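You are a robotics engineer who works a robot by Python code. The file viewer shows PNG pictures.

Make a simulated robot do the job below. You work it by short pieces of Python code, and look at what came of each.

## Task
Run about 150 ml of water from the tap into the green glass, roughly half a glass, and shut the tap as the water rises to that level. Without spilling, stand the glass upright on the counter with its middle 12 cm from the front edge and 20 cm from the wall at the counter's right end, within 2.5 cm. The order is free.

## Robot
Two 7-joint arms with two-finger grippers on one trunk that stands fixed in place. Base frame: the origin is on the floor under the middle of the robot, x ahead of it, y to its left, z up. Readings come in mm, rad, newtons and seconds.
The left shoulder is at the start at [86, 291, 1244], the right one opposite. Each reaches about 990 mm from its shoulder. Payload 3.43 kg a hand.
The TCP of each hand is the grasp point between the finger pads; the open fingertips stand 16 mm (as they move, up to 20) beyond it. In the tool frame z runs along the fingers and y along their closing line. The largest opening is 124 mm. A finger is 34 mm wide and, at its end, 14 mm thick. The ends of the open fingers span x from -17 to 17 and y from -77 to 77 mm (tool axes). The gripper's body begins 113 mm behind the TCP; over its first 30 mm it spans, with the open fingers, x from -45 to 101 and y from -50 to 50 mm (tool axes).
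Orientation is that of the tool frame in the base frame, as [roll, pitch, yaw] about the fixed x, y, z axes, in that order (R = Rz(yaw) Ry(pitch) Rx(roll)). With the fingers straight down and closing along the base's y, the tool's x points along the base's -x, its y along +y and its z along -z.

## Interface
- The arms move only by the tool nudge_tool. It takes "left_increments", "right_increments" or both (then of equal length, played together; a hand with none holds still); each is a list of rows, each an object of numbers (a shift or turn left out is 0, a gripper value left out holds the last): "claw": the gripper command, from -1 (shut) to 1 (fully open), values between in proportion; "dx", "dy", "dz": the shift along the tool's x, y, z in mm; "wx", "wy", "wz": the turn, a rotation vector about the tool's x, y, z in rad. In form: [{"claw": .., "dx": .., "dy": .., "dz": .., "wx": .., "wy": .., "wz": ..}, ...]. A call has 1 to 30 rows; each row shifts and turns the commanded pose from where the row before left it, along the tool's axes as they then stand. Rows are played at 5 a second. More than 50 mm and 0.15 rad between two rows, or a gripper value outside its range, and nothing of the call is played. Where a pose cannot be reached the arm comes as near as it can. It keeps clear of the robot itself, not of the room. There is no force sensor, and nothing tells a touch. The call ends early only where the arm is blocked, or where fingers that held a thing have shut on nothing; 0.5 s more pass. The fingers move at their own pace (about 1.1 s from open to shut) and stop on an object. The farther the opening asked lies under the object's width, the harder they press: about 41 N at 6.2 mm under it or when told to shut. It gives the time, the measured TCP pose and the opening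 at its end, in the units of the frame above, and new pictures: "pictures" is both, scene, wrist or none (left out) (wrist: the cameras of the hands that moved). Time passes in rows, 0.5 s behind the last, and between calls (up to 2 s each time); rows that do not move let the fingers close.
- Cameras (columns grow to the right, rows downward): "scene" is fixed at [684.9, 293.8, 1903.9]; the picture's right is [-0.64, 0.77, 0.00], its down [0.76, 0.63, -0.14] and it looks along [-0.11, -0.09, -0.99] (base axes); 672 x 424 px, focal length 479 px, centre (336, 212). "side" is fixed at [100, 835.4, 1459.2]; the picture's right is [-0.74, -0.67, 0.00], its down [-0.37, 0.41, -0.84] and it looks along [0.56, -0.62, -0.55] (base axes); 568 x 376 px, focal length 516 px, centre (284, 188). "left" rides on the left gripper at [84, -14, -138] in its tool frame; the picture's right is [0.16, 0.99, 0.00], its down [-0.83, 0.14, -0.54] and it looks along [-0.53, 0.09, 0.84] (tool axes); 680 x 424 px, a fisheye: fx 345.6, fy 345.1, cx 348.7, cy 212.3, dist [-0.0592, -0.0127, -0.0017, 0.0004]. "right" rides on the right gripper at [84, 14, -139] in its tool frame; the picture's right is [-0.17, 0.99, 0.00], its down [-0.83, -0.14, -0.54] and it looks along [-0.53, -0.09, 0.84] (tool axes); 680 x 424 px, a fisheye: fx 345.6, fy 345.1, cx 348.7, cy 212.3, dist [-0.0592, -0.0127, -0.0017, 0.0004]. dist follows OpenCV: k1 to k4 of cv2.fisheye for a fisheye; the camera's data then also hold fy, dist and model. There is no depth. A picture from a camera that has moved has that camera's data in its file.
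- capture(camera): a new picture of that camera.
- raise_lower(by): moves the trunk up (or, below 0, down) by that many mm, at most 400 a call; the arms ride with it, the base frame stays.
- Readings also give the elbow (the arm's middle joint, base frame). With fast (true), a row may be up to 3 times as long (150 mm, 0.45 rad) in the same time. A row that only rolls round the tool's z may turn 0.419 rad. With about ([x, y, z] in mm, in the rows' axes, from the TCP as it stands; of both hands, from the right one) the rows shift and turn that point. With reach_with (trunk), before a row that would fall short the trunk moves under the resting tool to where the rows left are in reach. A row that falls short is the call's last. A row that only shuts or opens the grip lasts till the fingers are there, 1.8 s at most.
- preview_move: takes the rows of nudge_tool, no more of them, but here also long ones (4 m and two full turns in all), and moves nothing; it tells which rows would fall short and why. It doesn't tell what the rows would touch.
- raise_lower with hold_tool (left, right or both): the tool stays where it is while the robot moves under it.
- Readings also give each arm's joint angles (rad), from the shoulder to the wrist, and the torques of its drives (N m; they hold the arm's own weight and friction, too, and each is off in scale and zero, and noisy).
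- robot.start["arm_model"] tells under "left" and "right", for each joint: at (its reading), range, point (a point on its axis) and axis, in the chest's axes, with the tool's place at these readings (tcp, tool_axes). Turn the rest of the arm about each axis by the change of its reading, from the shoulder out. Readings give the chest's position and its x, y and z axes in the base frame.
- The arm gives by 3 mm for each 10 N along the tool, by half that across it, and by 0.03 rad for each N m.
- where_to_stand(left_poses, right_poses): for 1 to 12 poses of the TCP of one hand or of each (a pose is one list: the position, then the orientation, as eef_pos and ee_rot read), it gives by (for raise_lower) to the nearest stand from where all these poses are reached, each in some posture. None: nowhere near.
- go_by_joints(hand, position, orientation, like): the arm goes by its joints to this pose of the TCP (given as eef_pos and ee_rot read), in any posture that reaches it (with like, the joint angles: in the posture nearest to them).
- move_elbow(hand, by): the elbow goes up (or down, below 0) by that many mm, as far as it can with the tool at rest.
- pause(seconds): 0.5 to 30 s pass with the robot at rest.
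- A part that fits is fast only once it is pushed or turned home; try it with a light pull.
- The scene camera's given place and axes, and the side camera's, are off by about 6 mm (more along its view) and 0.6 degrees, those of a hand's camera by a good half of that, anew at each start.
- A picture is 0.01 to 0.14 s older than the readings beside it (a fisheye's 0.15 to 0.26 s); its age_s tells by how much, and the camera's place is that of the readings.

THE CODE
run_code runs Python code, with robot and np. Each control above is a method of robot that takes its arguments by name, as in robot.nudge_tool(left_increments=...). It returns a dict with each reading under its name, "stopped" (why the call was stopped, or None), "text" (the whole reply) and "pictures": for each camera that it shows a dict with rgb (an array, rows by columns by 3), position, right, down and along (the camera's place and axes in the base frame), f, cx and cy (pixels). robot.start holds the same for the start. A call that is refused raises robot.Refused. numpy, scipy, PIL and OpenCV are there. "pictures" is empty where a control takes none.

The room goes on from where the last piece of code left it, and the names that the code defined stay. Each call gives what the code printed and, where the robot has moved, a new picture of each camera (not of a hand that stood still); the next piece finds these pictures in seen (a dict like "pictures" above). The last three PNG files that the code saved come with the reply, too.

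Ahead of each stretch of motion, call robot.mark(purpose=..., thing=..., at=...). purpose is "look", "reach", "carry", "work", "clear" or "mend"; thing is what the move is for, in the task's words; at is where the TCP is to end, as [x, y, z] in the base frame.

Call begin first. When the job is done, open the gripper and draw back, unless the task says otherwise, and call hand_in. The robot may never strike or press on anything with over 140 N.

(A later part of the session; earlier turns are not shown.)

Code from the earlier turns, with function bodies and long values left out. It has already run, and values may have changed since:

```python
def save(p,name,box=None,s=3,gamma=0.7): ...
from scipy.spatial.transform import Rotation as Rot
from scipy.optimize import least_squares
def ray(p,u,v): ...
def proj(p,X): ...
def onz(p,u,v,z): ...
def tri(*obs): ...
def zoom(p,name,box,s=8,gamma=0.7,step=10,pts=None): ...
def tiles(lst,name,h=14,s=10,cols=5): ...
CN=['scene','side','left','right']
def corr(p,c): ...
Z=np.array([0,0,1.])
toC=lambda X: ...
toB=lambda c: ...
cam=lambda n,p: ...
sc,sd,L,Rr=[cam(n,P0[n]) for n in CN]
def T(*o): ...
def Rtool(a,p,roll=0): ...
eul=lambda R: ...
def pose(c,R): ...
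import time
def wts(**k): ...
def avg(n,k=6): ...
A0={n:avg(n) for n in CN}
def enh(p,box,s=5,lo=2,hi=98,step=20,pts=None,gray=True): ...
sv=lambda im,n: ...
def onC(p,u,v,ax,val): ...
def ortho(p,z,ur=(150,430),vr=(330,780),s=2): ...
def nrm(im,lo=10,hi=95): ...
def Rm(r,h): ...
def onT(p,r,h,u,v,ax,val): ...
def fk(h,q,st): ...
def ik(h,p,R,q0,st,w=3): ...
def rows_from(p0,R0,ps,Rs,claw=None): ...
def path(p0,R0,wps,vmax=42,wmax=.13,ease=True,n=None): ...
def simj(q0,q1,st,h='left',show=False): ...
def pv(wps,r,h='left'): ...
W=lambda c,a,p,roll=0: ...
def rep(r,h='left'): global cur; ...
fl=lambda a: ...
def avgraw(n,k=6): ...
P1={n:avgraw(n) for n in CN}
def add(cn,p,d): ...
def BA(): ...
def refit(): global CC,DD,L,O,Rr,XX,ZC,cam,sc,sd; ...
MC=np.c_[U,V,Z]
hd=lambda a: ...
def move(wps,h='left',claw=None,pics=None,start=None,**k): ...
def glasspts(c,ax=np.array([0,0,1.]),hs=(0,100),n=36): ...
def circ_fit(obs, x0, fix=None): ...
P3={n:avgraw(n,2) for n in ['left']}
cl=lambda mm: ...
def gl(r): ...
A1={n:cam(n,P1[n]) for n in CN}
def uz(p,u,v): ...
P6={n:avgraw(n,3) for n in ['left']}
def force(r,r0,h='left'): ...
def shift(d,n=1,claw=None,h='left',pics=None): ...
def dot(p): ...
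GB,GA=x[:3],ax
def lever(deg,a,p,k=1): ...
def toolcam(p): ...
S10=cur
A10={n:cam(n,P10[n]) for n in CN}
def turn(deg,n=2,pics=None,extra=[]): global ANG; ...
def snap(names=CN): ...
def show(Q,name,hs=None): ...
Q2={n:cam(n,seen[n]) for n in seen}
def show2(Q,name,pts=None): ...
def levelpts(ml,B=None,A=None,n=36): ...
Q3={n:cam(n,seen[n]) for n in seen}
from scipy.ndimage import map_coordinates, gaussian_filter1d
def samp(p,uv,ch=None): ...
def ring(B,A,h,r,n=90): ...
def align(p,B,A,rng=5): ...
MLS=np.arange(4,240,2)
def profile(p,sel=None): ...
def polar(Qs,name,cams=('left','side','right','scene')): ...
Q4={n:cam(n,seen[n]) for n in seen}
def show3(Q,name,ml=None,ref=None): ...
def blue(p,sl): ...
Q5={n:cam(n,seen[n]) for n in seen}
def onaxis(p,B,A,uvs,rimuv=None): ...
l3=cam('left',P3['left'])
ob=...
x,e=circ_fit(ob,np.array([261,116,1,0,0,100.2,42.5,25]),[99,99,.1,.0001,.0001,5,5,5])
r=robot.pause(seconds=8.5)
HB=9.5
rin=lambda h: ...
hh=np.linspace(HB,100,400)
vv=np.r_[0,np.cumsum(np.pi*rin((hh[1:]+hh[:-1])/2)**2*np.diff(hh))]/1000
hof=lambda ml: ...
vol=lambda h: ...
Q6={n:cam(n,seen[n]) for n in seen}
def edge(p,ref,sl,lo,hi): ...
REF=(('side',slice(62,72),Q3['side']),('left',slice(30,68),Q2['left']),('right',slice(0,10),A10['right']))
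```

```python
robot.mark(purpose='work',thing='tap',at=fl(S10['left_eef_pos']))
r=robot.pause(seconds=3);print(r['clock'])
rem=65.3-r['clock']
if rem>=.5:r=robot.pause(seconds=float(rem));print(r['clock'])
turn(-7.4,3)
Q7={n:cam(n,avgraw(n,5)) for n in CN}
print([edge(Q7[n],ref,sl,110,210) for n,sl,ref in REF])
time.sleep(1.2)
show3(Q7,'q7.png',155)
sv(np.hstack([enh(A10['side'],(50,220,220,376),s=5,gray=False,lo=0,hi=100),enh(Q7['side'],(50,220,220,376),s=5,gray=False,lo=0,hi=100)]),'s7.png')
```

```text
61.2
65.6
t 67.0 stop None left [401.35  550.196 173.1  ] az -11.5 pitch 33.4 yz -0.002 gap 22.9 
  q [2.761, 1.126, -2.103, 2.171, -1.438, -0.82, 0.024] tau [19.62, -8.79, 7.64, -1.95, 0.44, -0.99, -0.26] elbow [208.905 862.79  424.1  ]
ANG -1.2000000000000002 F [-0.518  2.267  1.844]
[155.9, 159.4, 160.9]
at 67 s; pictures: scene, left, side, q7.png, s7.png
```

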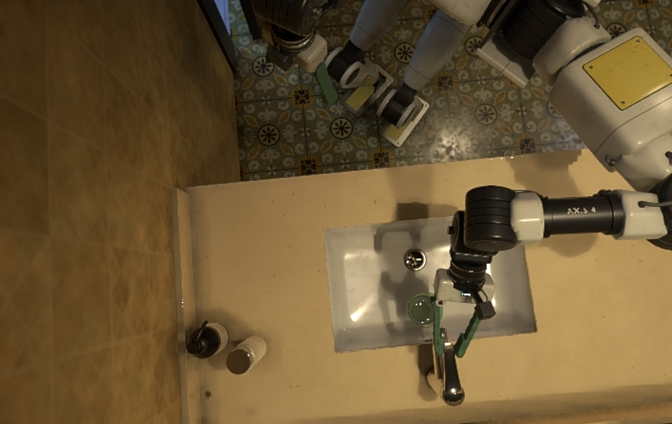

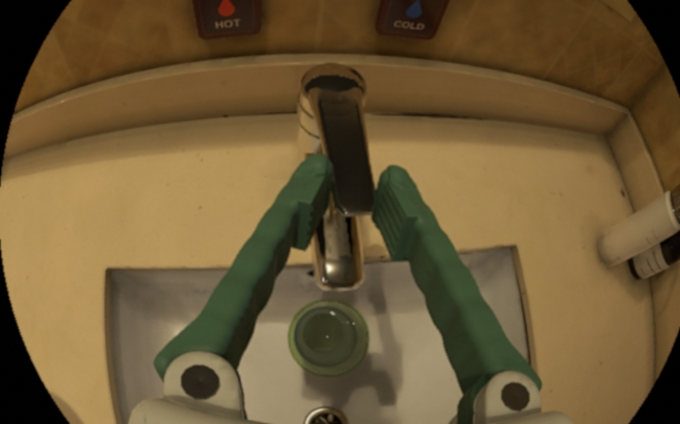

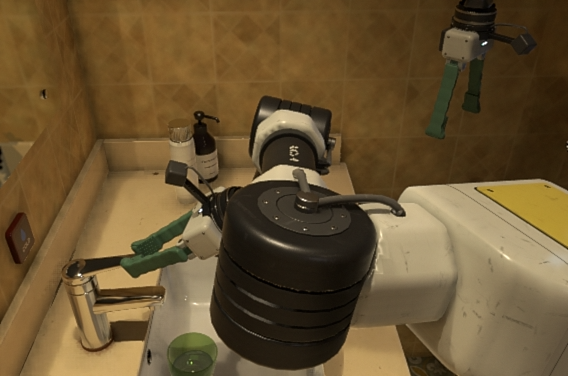

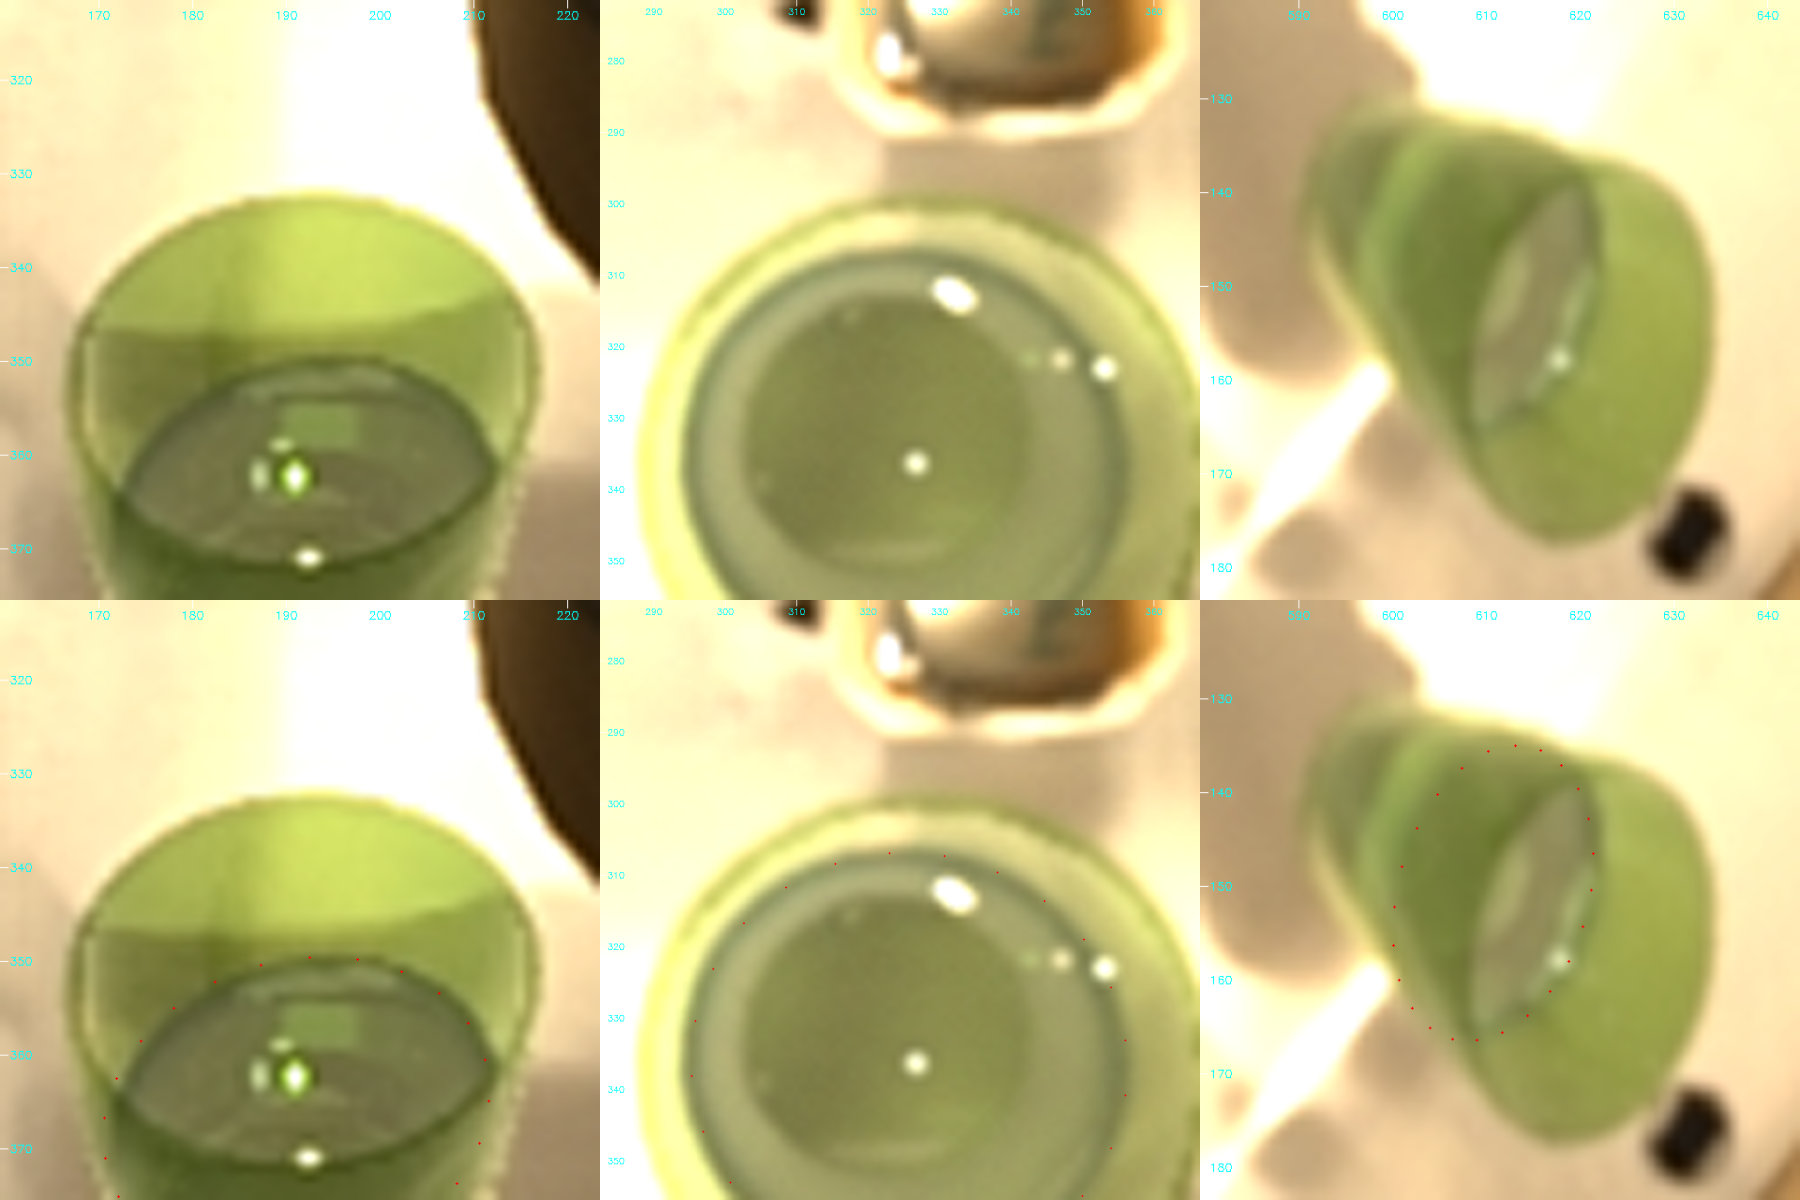

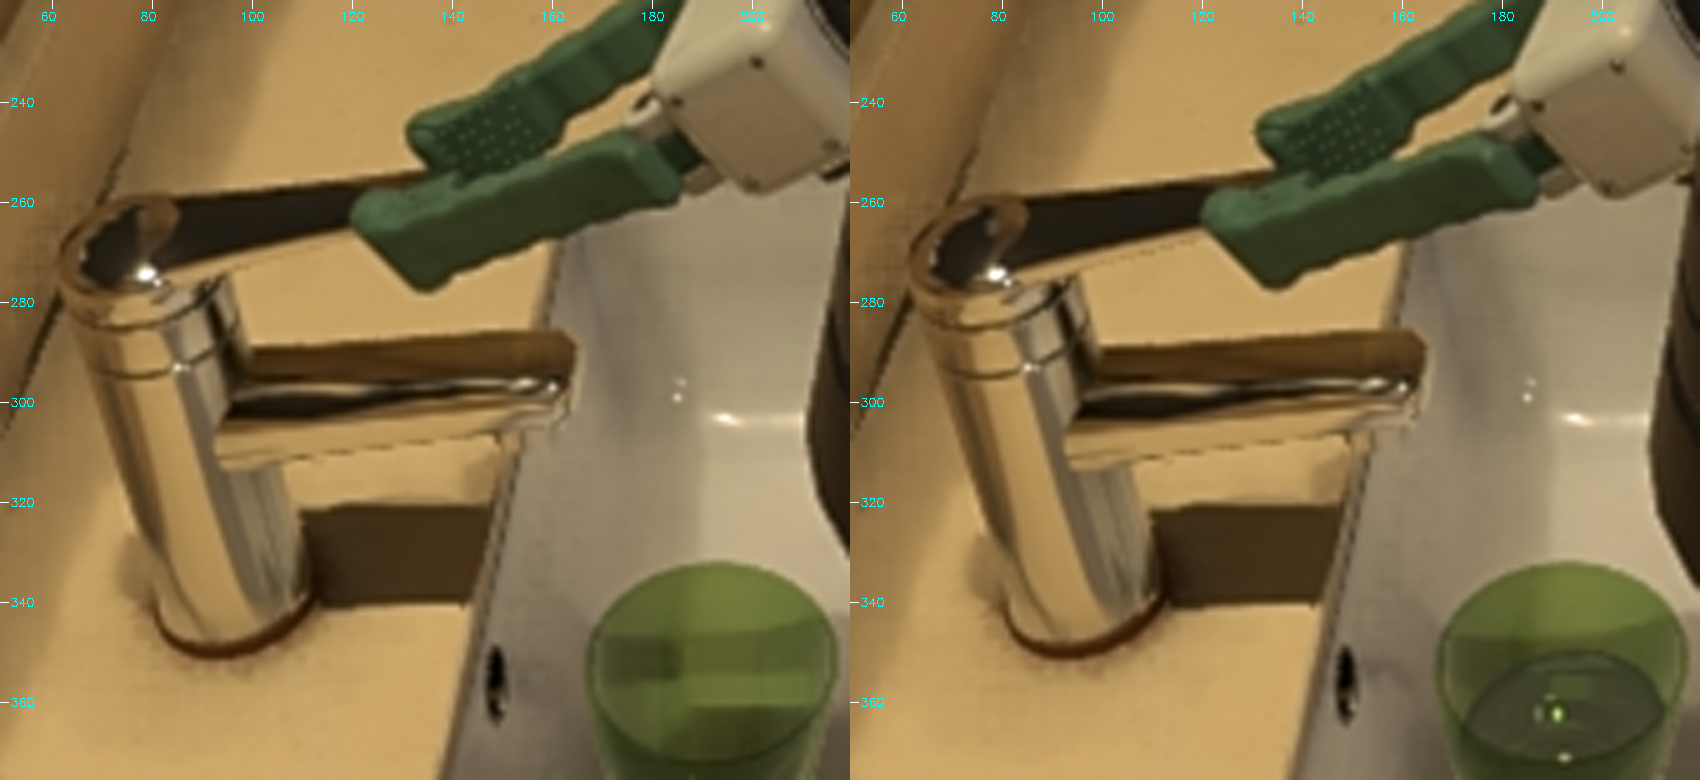

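```python
g2=GB+68*GA+3.5*hd(-10)+[0,.5,0];print(g2)
wps=[W([345,562,172],-18,35),W([308,560,85],-22,37),W([320,552.5,-15],-10,40),W(g2,-10,40)]
p0,R0=np.array(cur['left_eef_pos'])-[0,0,1],Rm(cur,'left')
ps,Rs=path(p0,R0,wps,vmax=30)
claws=[cl(54) if toC(p)[0]>375 else cl(120) for p in ps]
rows=[{'claw':cl(50)}]+rows_from(p0,R0,ps,Rs,claws)
t=robot.preview_move(left_increments=rows)['text'];print(len(rows),t)
assert 'every' in t
robot.mark(purpose='reach',thing='green glass',at=fl(ps[-1]))
rep(robot.nudge_tool(left_increments=rows))
P11={n:avgraw(n,4) for n in ['left']};S11=cur
sv(enh(cam('left',P11['left']),(190,60,520,350),s=4,gray=False,lo=0,hi=99.5,pts=np.r_[ring(GB,GA,100.2,42.9,36),levelpts(155)]),'a.png')
```

```text
[354.267 546.46  -71.126]
14 every row is in reach
t 70.8 stop None left [350.983 546.809 -68.4  ] az -10.4 pitch 40.4 yz 0.001 gap 120.6 
  q [2.222, 1.011, -2.196, 2.023, -0.951, -1.122, -0.058] tau [22.46, 0.26, 6.05, 1.86, -0.06, -1.17, -0.09] elbow [227.464 807.033 318.2  ]
at 71 s; pictures: scene, left, side, a.png
```

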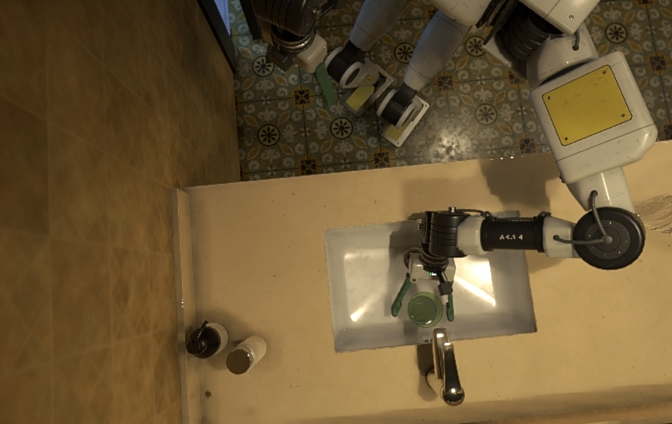

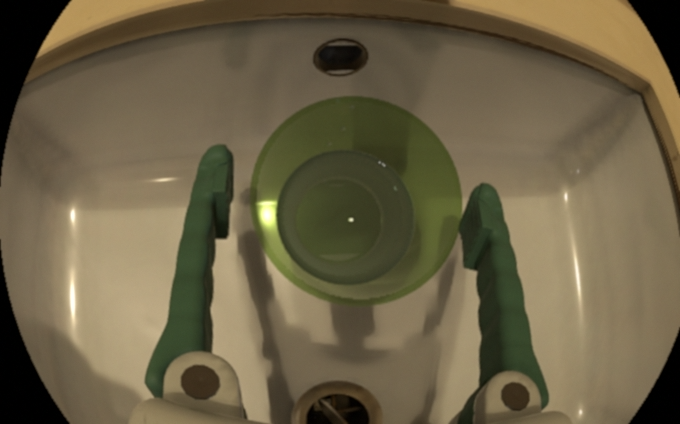

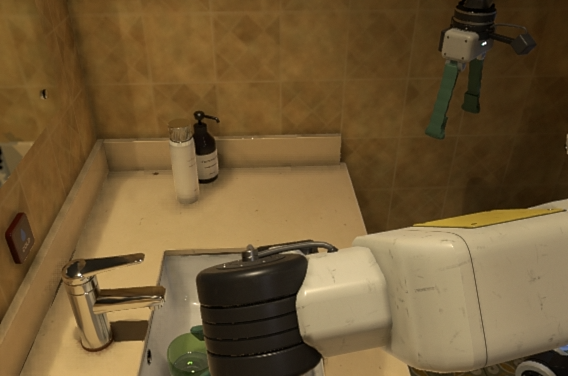

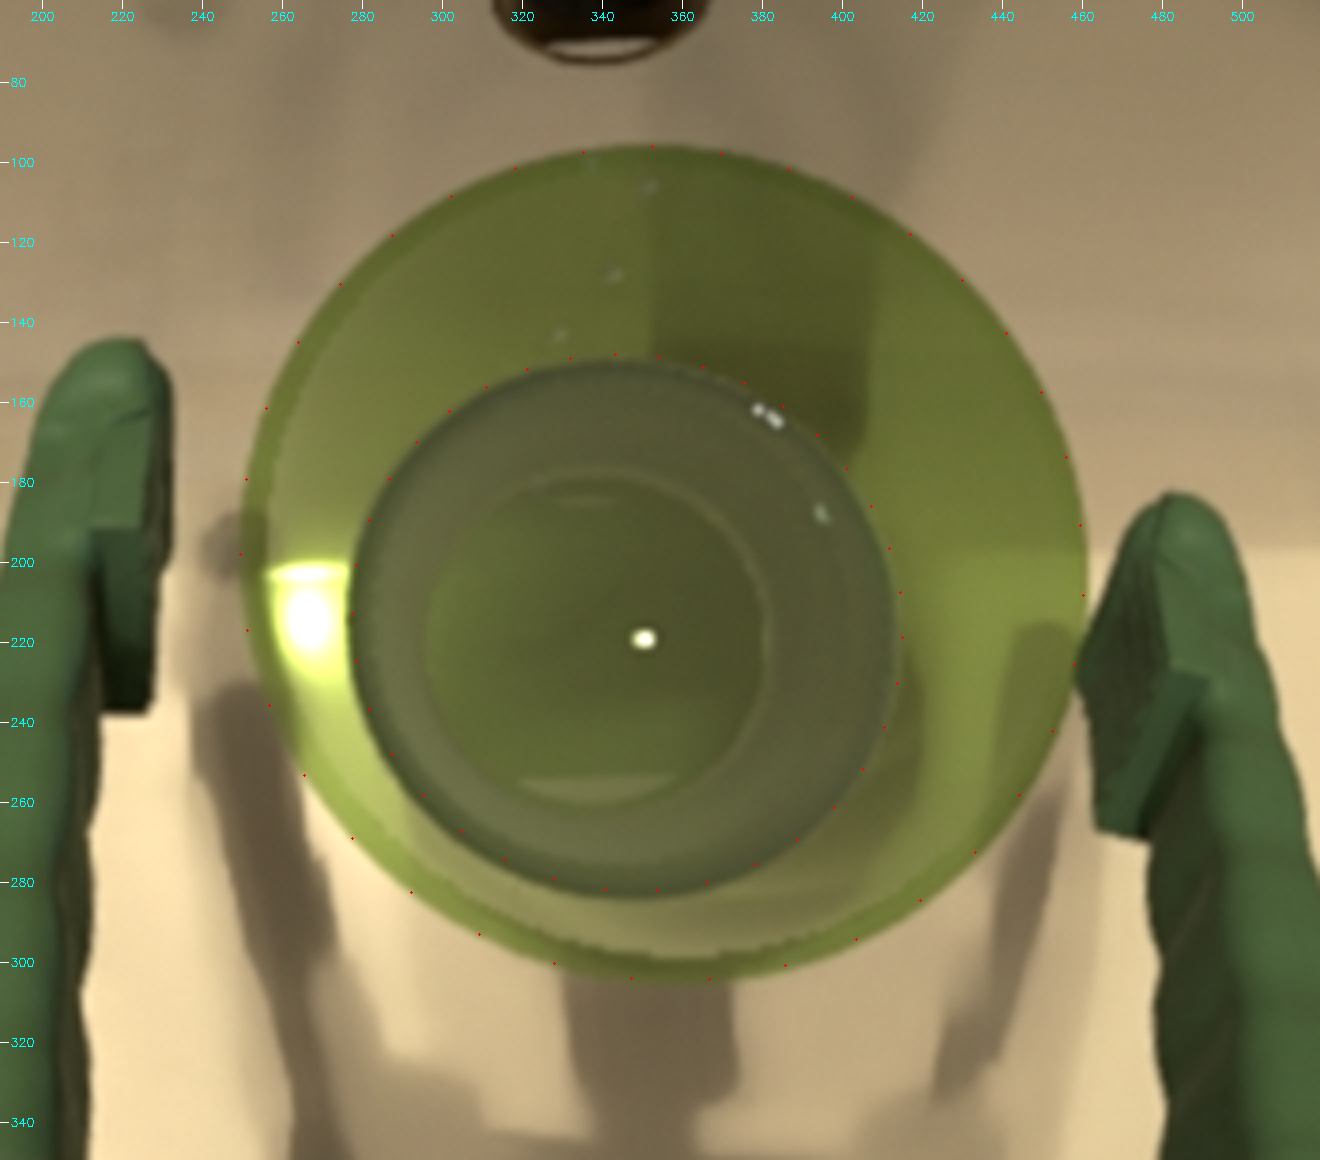

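```python
l=cam('left',P11['left'])
print('inner bottom',onaxis(l,GB,GA,[(295.3,219),(381,219),(338,177.5),(368,189.5),(308,189.5)]))
robot.mark(purpose='reach',thing='green glass',at=fl(toB(g2)))
R=Rm(cur,'left');t=R.T@(MC@np.array([3,-.5,-2.]))
rep(robot.nudge_tool(left_increments=[dict(dx=float(t[0]),dy=float(t[1]),dz=float(t[2]),claw=cl(100)),{'claw':cl(89)},{'claw':cl(66)}]))
P12={n:avgraw(n,4) for n in ['left']};S12=cur;print(force(S12,S11))
sv(enh(cam('left',P12['left']),(190,60,520,350),s=4,gray=False,lo=0,hi=99.5,pts=np.r_[ring(GB,GA,100.2,42.9,36),levelpts(155)]),'a.png')
```

```text
inner bottom (array([17.61 , 27.826]), np.float64(0.821880153268545))
t 72.3 stop None left [354.87  546.433 -70.2  ] az -10.5 pitch 40.3 yz 0.001 gap 86.6 
  q [2.19, 1.025, -2.166, 2.007, -0.913, -1.126, -0.115] tau [21.62, -0.32, 6.68, 1.92, 0.06, -0.97, -0.07] elbow [228.726 817.562 313.2  ]
[-0.121  1.115  1.02 ]
at 72 s; pictures: scene, left, side, a.png
```

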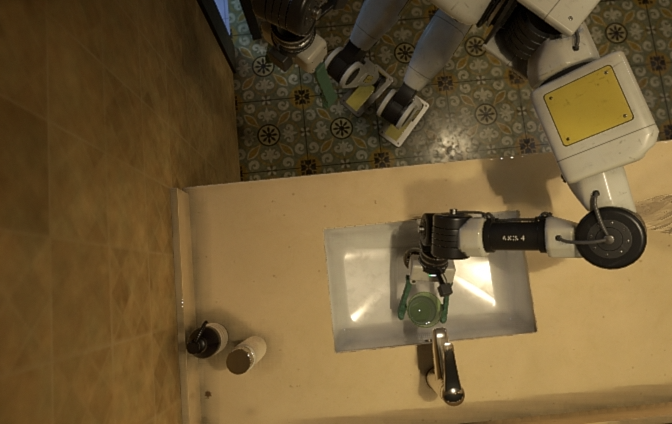

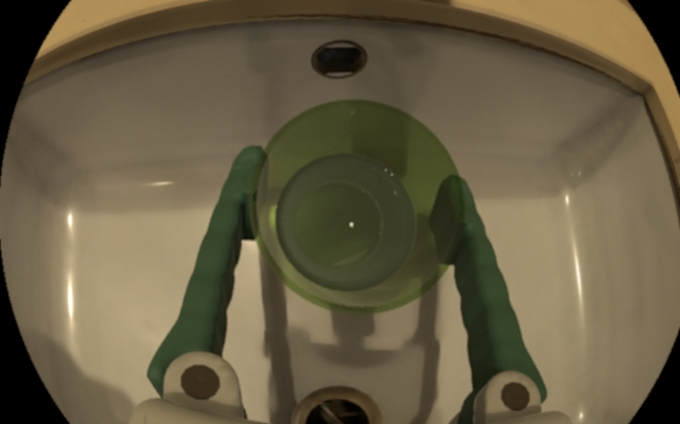

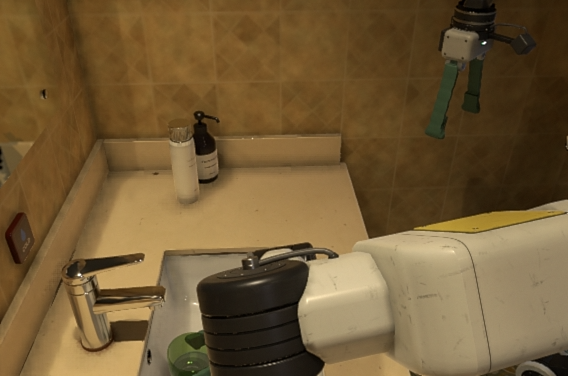

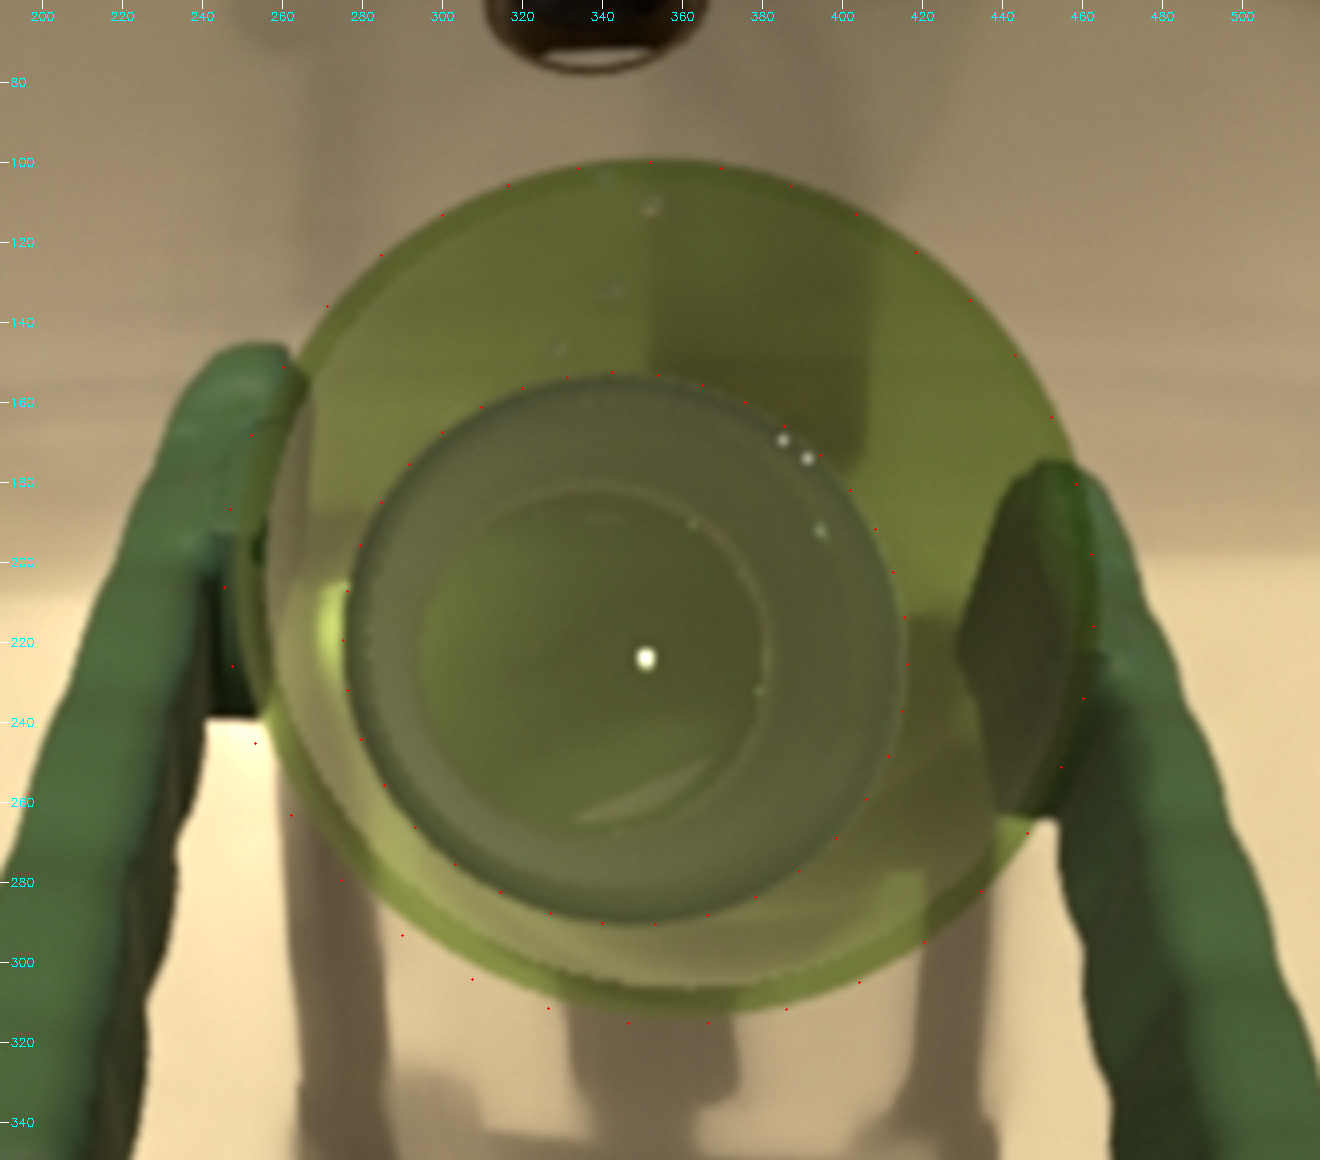

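```python
print('edge',[onC(p,u,v,2,1.5) for p,u,v in[(sc,200,185),(sc,300,175.5),(sd,360,212),(cam('left',P1['left']),490,100),(cam('left',P1['left']),491,170)]])
Rg=Rm(S12,'left');gbase_t=Rg.T@(toB(GB)-np.array(S12['left_eef_pos']));gax_t=Rg.T@(MC@GA)
a_=MC@GA;cr=np.cross(a_,Z);Rup=Rot.from_rotvec(cr/np.linalg.norm(cr)*np.arccos(a_[2])).as_matrix()@Rg
def GW(base,az):
    R=Rot.from_euler('z',az+10.5,degrees=True).as_matrix()@Rup
    return toB(base)-R@gbase_t,R
TG=np.array([121,204,1.])
wps=[GW([330,546,-105],-12),GW([285,530,-25],-24),GW([232,450,36],-45),GW([160,300,40],-68),GW(TG+[2,5,24],-75),GW(TG+[0,0,6],-75)]
robot.mark(purpose='carry',thing='green glass',at=fl(GW(TG,-75)[0]))
move(wps,vmax=27,wmax=.09)
S13=cur;print(gl(cur))
P13={n:avgraw(n,3) for n in CN}
print(dot(P12['left']),dot(P13['left']))
sv(np.hstack([enh(cam('left',P13['left']),(220,70,500,340),s=3,gray=False,lo=0,hi=99.5,pts=glasspts(*gl(cur))),enh(cam('right',P13['right']),(390,170,525,305),s=6,gray=False,lo=0,hi=99.5,pts=glasspts(*gl(cur)))]),'a.png')
```

```text
edge [array([-0.312, 45.377,  1.5  ]), array([  0.869, 284.401,   1.5  ]), array([  1.84 , 220.129,   1.5  ]), array([  0.132, 165.21 ,   1.5  ]), array([ -0.043, 255.059,   1.5  ])]
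22 rows
t 77.1 stop None left [122.414 198.102  73.9  ] az -75.2 pitch 47.8 yz 0.003 gap 86.6 
  q [2.363, 0.571, -1.822, 1.939, -0.836, -0.48, -0.848] tau [31.09, 0.01, 9.99, -1.31, 1.24, -1.13, -0.04] elbow [216.365 635.762 377.9  ]
(array([120.867, 202.112,   5.503]), array([-0.001, -0.003,  1.   ]))
[351.023 223.996] [356.438 205.57 ]
at 77 s; pictures: scene, left, side, a.png
```

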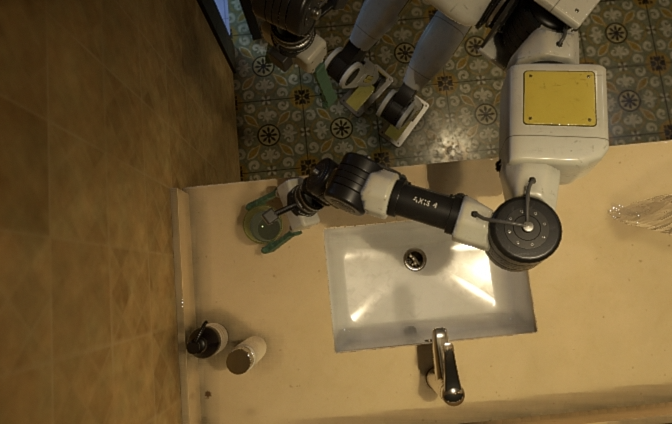

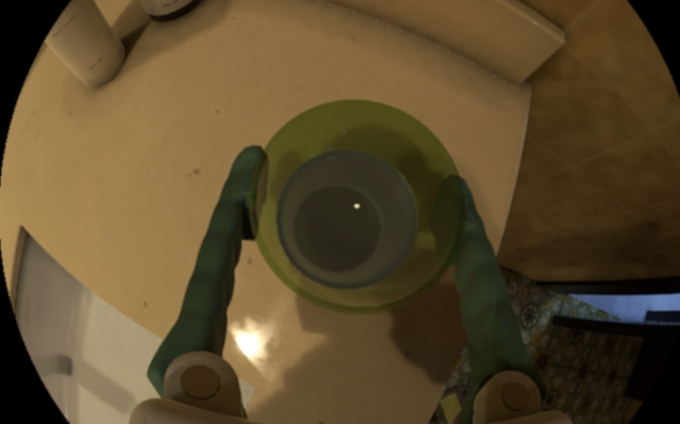

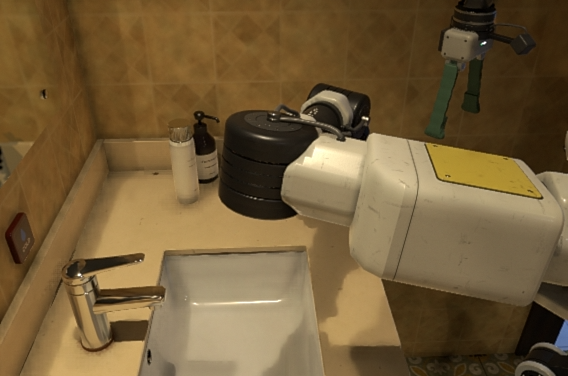

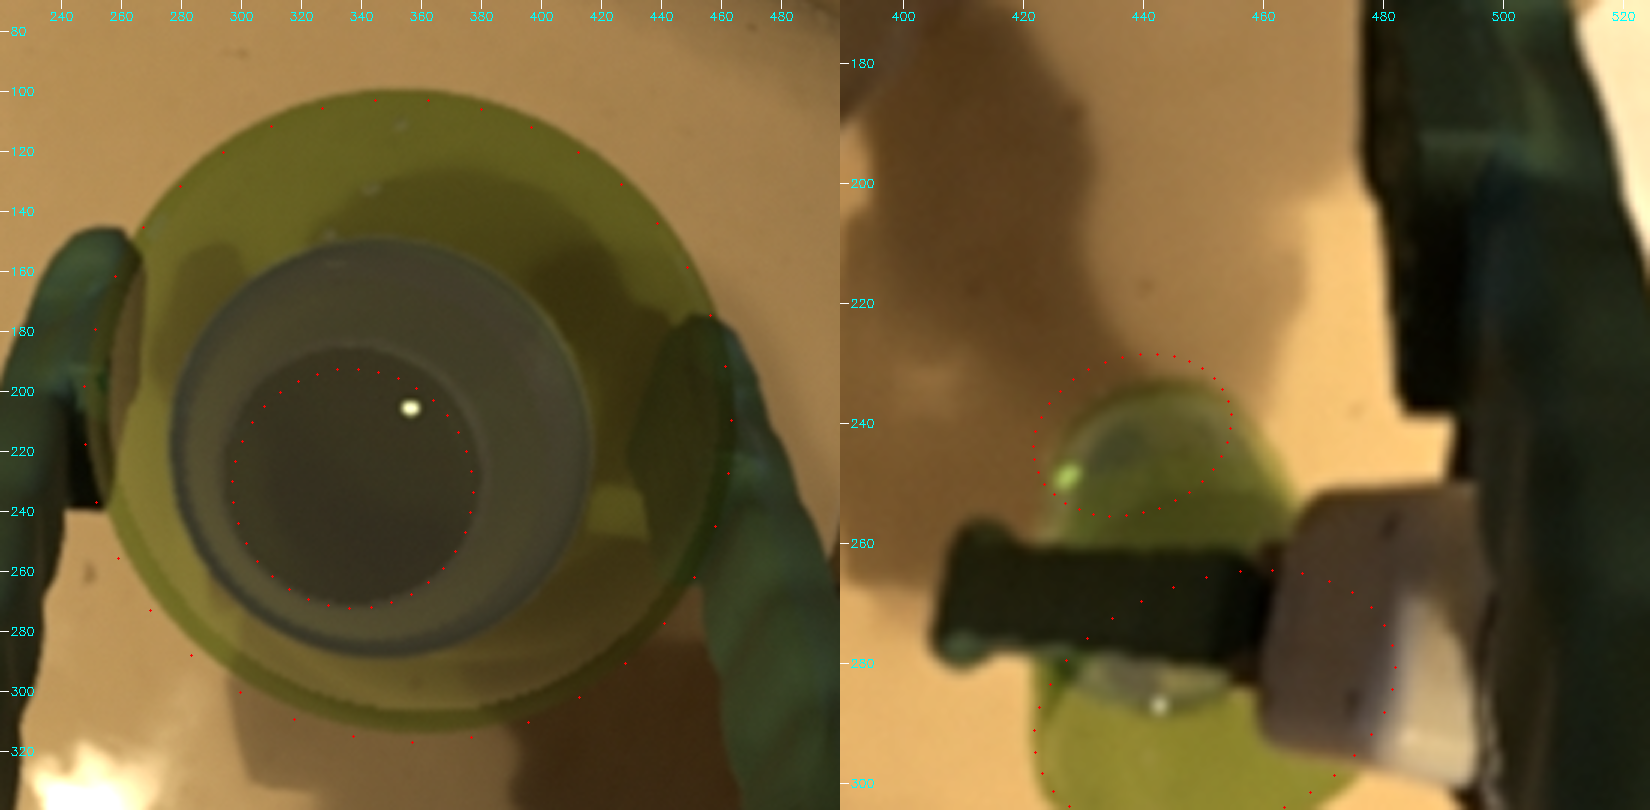

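```python
shift([0,.7,-6.5],2);F=force(cur,S13);print(gl(cur)[0],F)
for i in range(2):
    if F[2]>3.5:break
    shift([0,0,-3],1);F=force(cur,S13);print(gl(cur)[0],F)
P14={n:avgraw(n,3) for n in ['left','right']}
sv(np.hstack([enh(cam('left',P14['left']),(220,70,500,340),s=3,gray=False,lo=0,hi=99.5,pts=glasspts(*gl(cur))),enh(cam('right',P14['right']),(390,170,525,305),s=6,gray=False,lo=0,hi=99.5,pts=glasspts(*gl(cur)))]),'a.png')
```

```text
t 77.8 stop None left [122.127 197.397  68.2  ] az -75.3 pitch 47.7 yz 0.006 gap 86.6 
  q [2.349, 0.576, -1.824, 1.936, -0.82, -0.485, -0.862] tau [28.73, 0.45, 8.43, -1.44, 0.51, -1.01, -0.22] elbow [216.737 638.942 372.1  ]
[120.361 201.203  -0.203] [-0.953 -0.501  3.079]
t 78.3 stop None left [121.989 197.963  68.1  ] az -75.4 pitch 47.3 yz 0.008 gap 86.6 
  q [2.346, 0.578, -1.822, 1.939, -0.815, -0.492, -0.864] tau [24.05, -0.27, 6.07, -0.65, -0.13, -0.14, -0.21] elbow [216.596 638.943 370.6  ]
[120.24  201.35   -0.326] [0.289 0.323 9.382]
at 78 s; pictures: scene, left, side, a.png
```

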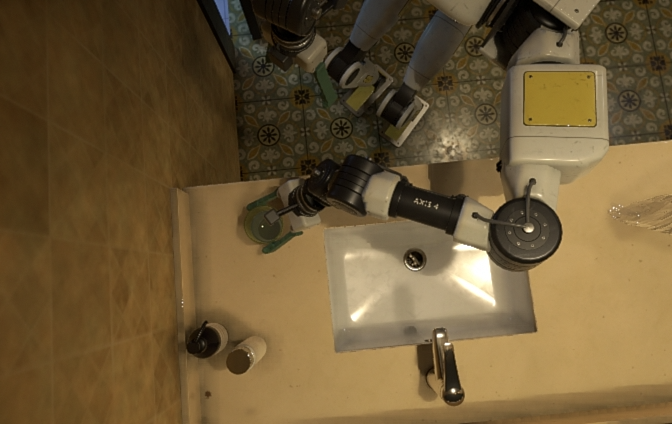

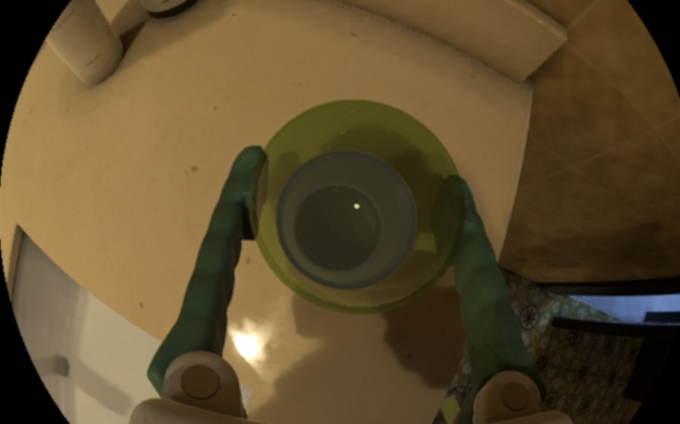

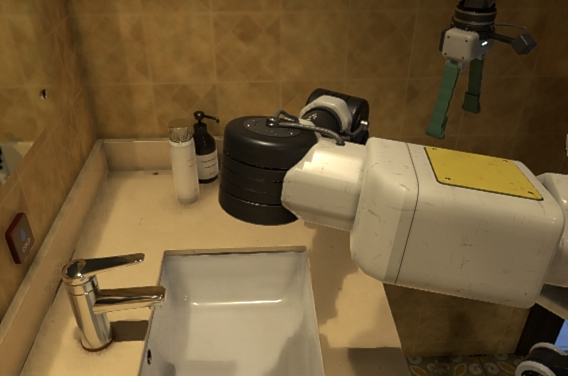

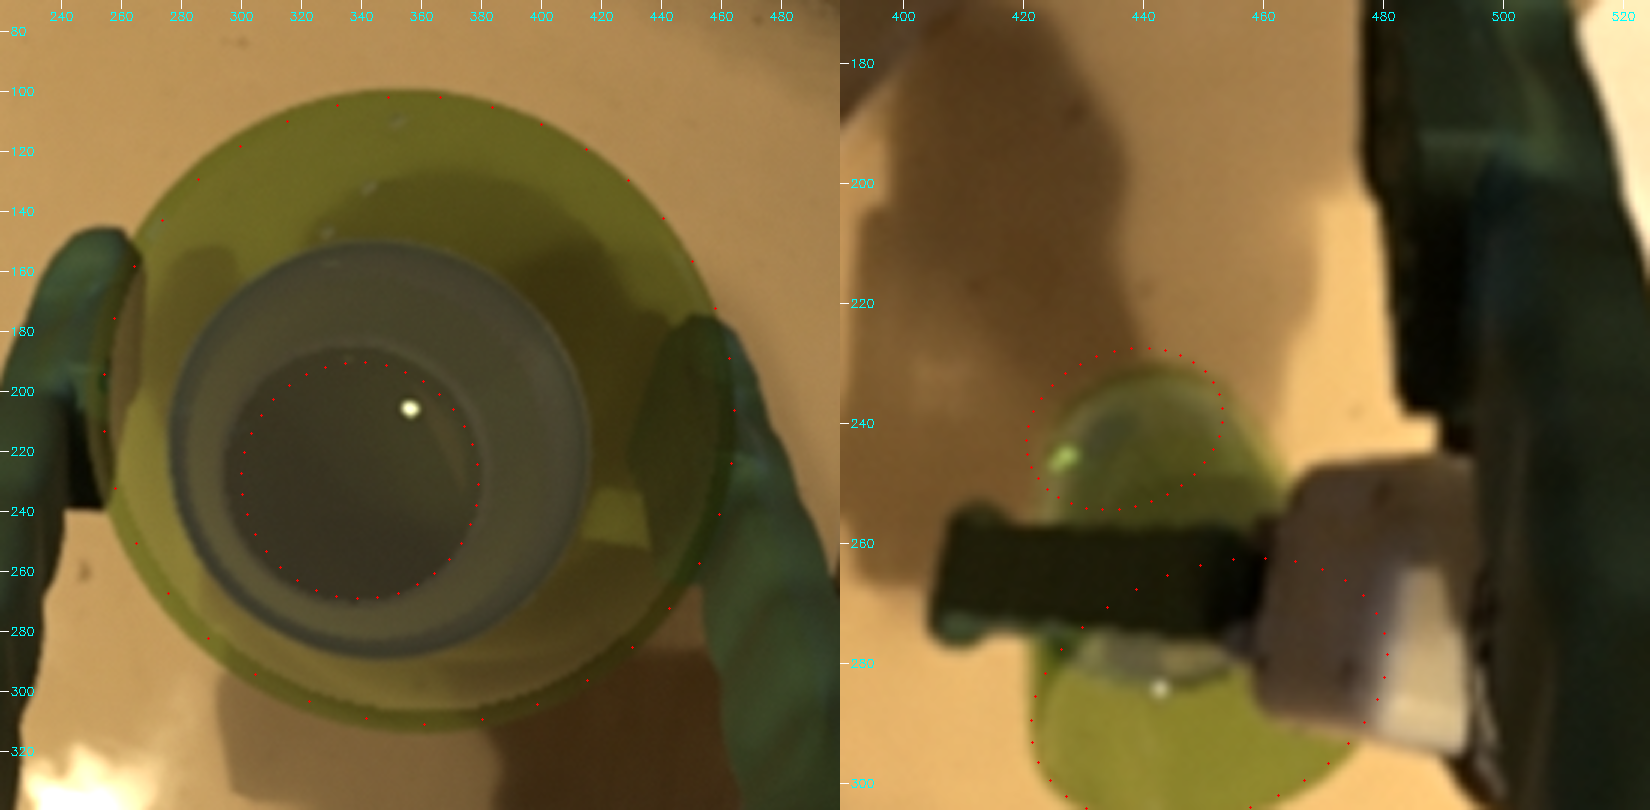

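```python
p0,R0=np.array(cur['left_eef_pos']),Rm(cur,'left')
ps,Rs=path(p0,R0,[(p0-85*R0[:,2]+[0,0,12],R0),W([110,350,235],-82,42)],vmax=32)
t=R0.T@np.array([0,0,2.5])
rows=[dict(dx=float(t[0]),dy=float(t[1]),dz=float(t[2]),claw=cl(86)),{'claw':1.0}]+rows_from(p0,R0,ps,Rs)
tx=robot.preview_move(left_increments=rows)['text'];print(tx);assert 'every' in tx
robot.mark(purpose='clear',thing='green glass',at=fl(ps[-1]))
rep(robot.nudge_tool(left_increments=rows))
QF={n:cam(n,avgraw(n,6)) for n in CN}
up=np.array([0,0,1.]);B=np.array([121,202,1.5])
for n in('scene','right','left'):
    d=align(QF[n],B,up,7);uv=proj(QF[n],toB(B+[0,0,100.2]))+d;print(n,d,onC(QF[n],*uv,2,101.7))
pts=np.r_[glasspts(B,n=24),levelpts(150,B,up,n=24)]
time.sleep(1.2)
sv(np.hstack([enh(QF['scene'],(160,165,310,285),s=7,gray=False,lo=0,hi=99.5,pts=pts),enh(QF['right'],(400,215,505,320),s=8,gray=False,lo=0,hi=99.5,pts=pts)]),'f1.png')
sv(np.hstack([enh(A0['side'],(50,220,220,376),s=5,gray=False,lo=0,hi=100),enh(QF['side'],(50,220,220,376),s=5,gray=False,lo=0,hi=100)]),'f2.png')
```

```text
every row is in reach
t 81.5 stop None left [111.831 349.486 232.7  ] az -81.6 pitch 42.2 yz -0.004 gap 123.7 
  q [2.63, 1.031, -1.597, 2.398, -1.035, -0.201, -0.799] tau [20.48, -4.79, 7.12, -5.49, 0.92, -0.79, -0.03] elbow [217.525 824.768 428.2  ]
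scene [0.5 1. ] [123.235 202.896 101.7  ]
right [ 2.5  -1.25] [122.263 205.55  101.7  ]
left [-2.5  1.5] [122.94  204.637 101.7  ]
at 81 s; pictures: scene, left, side, f1.png, f2.png
```

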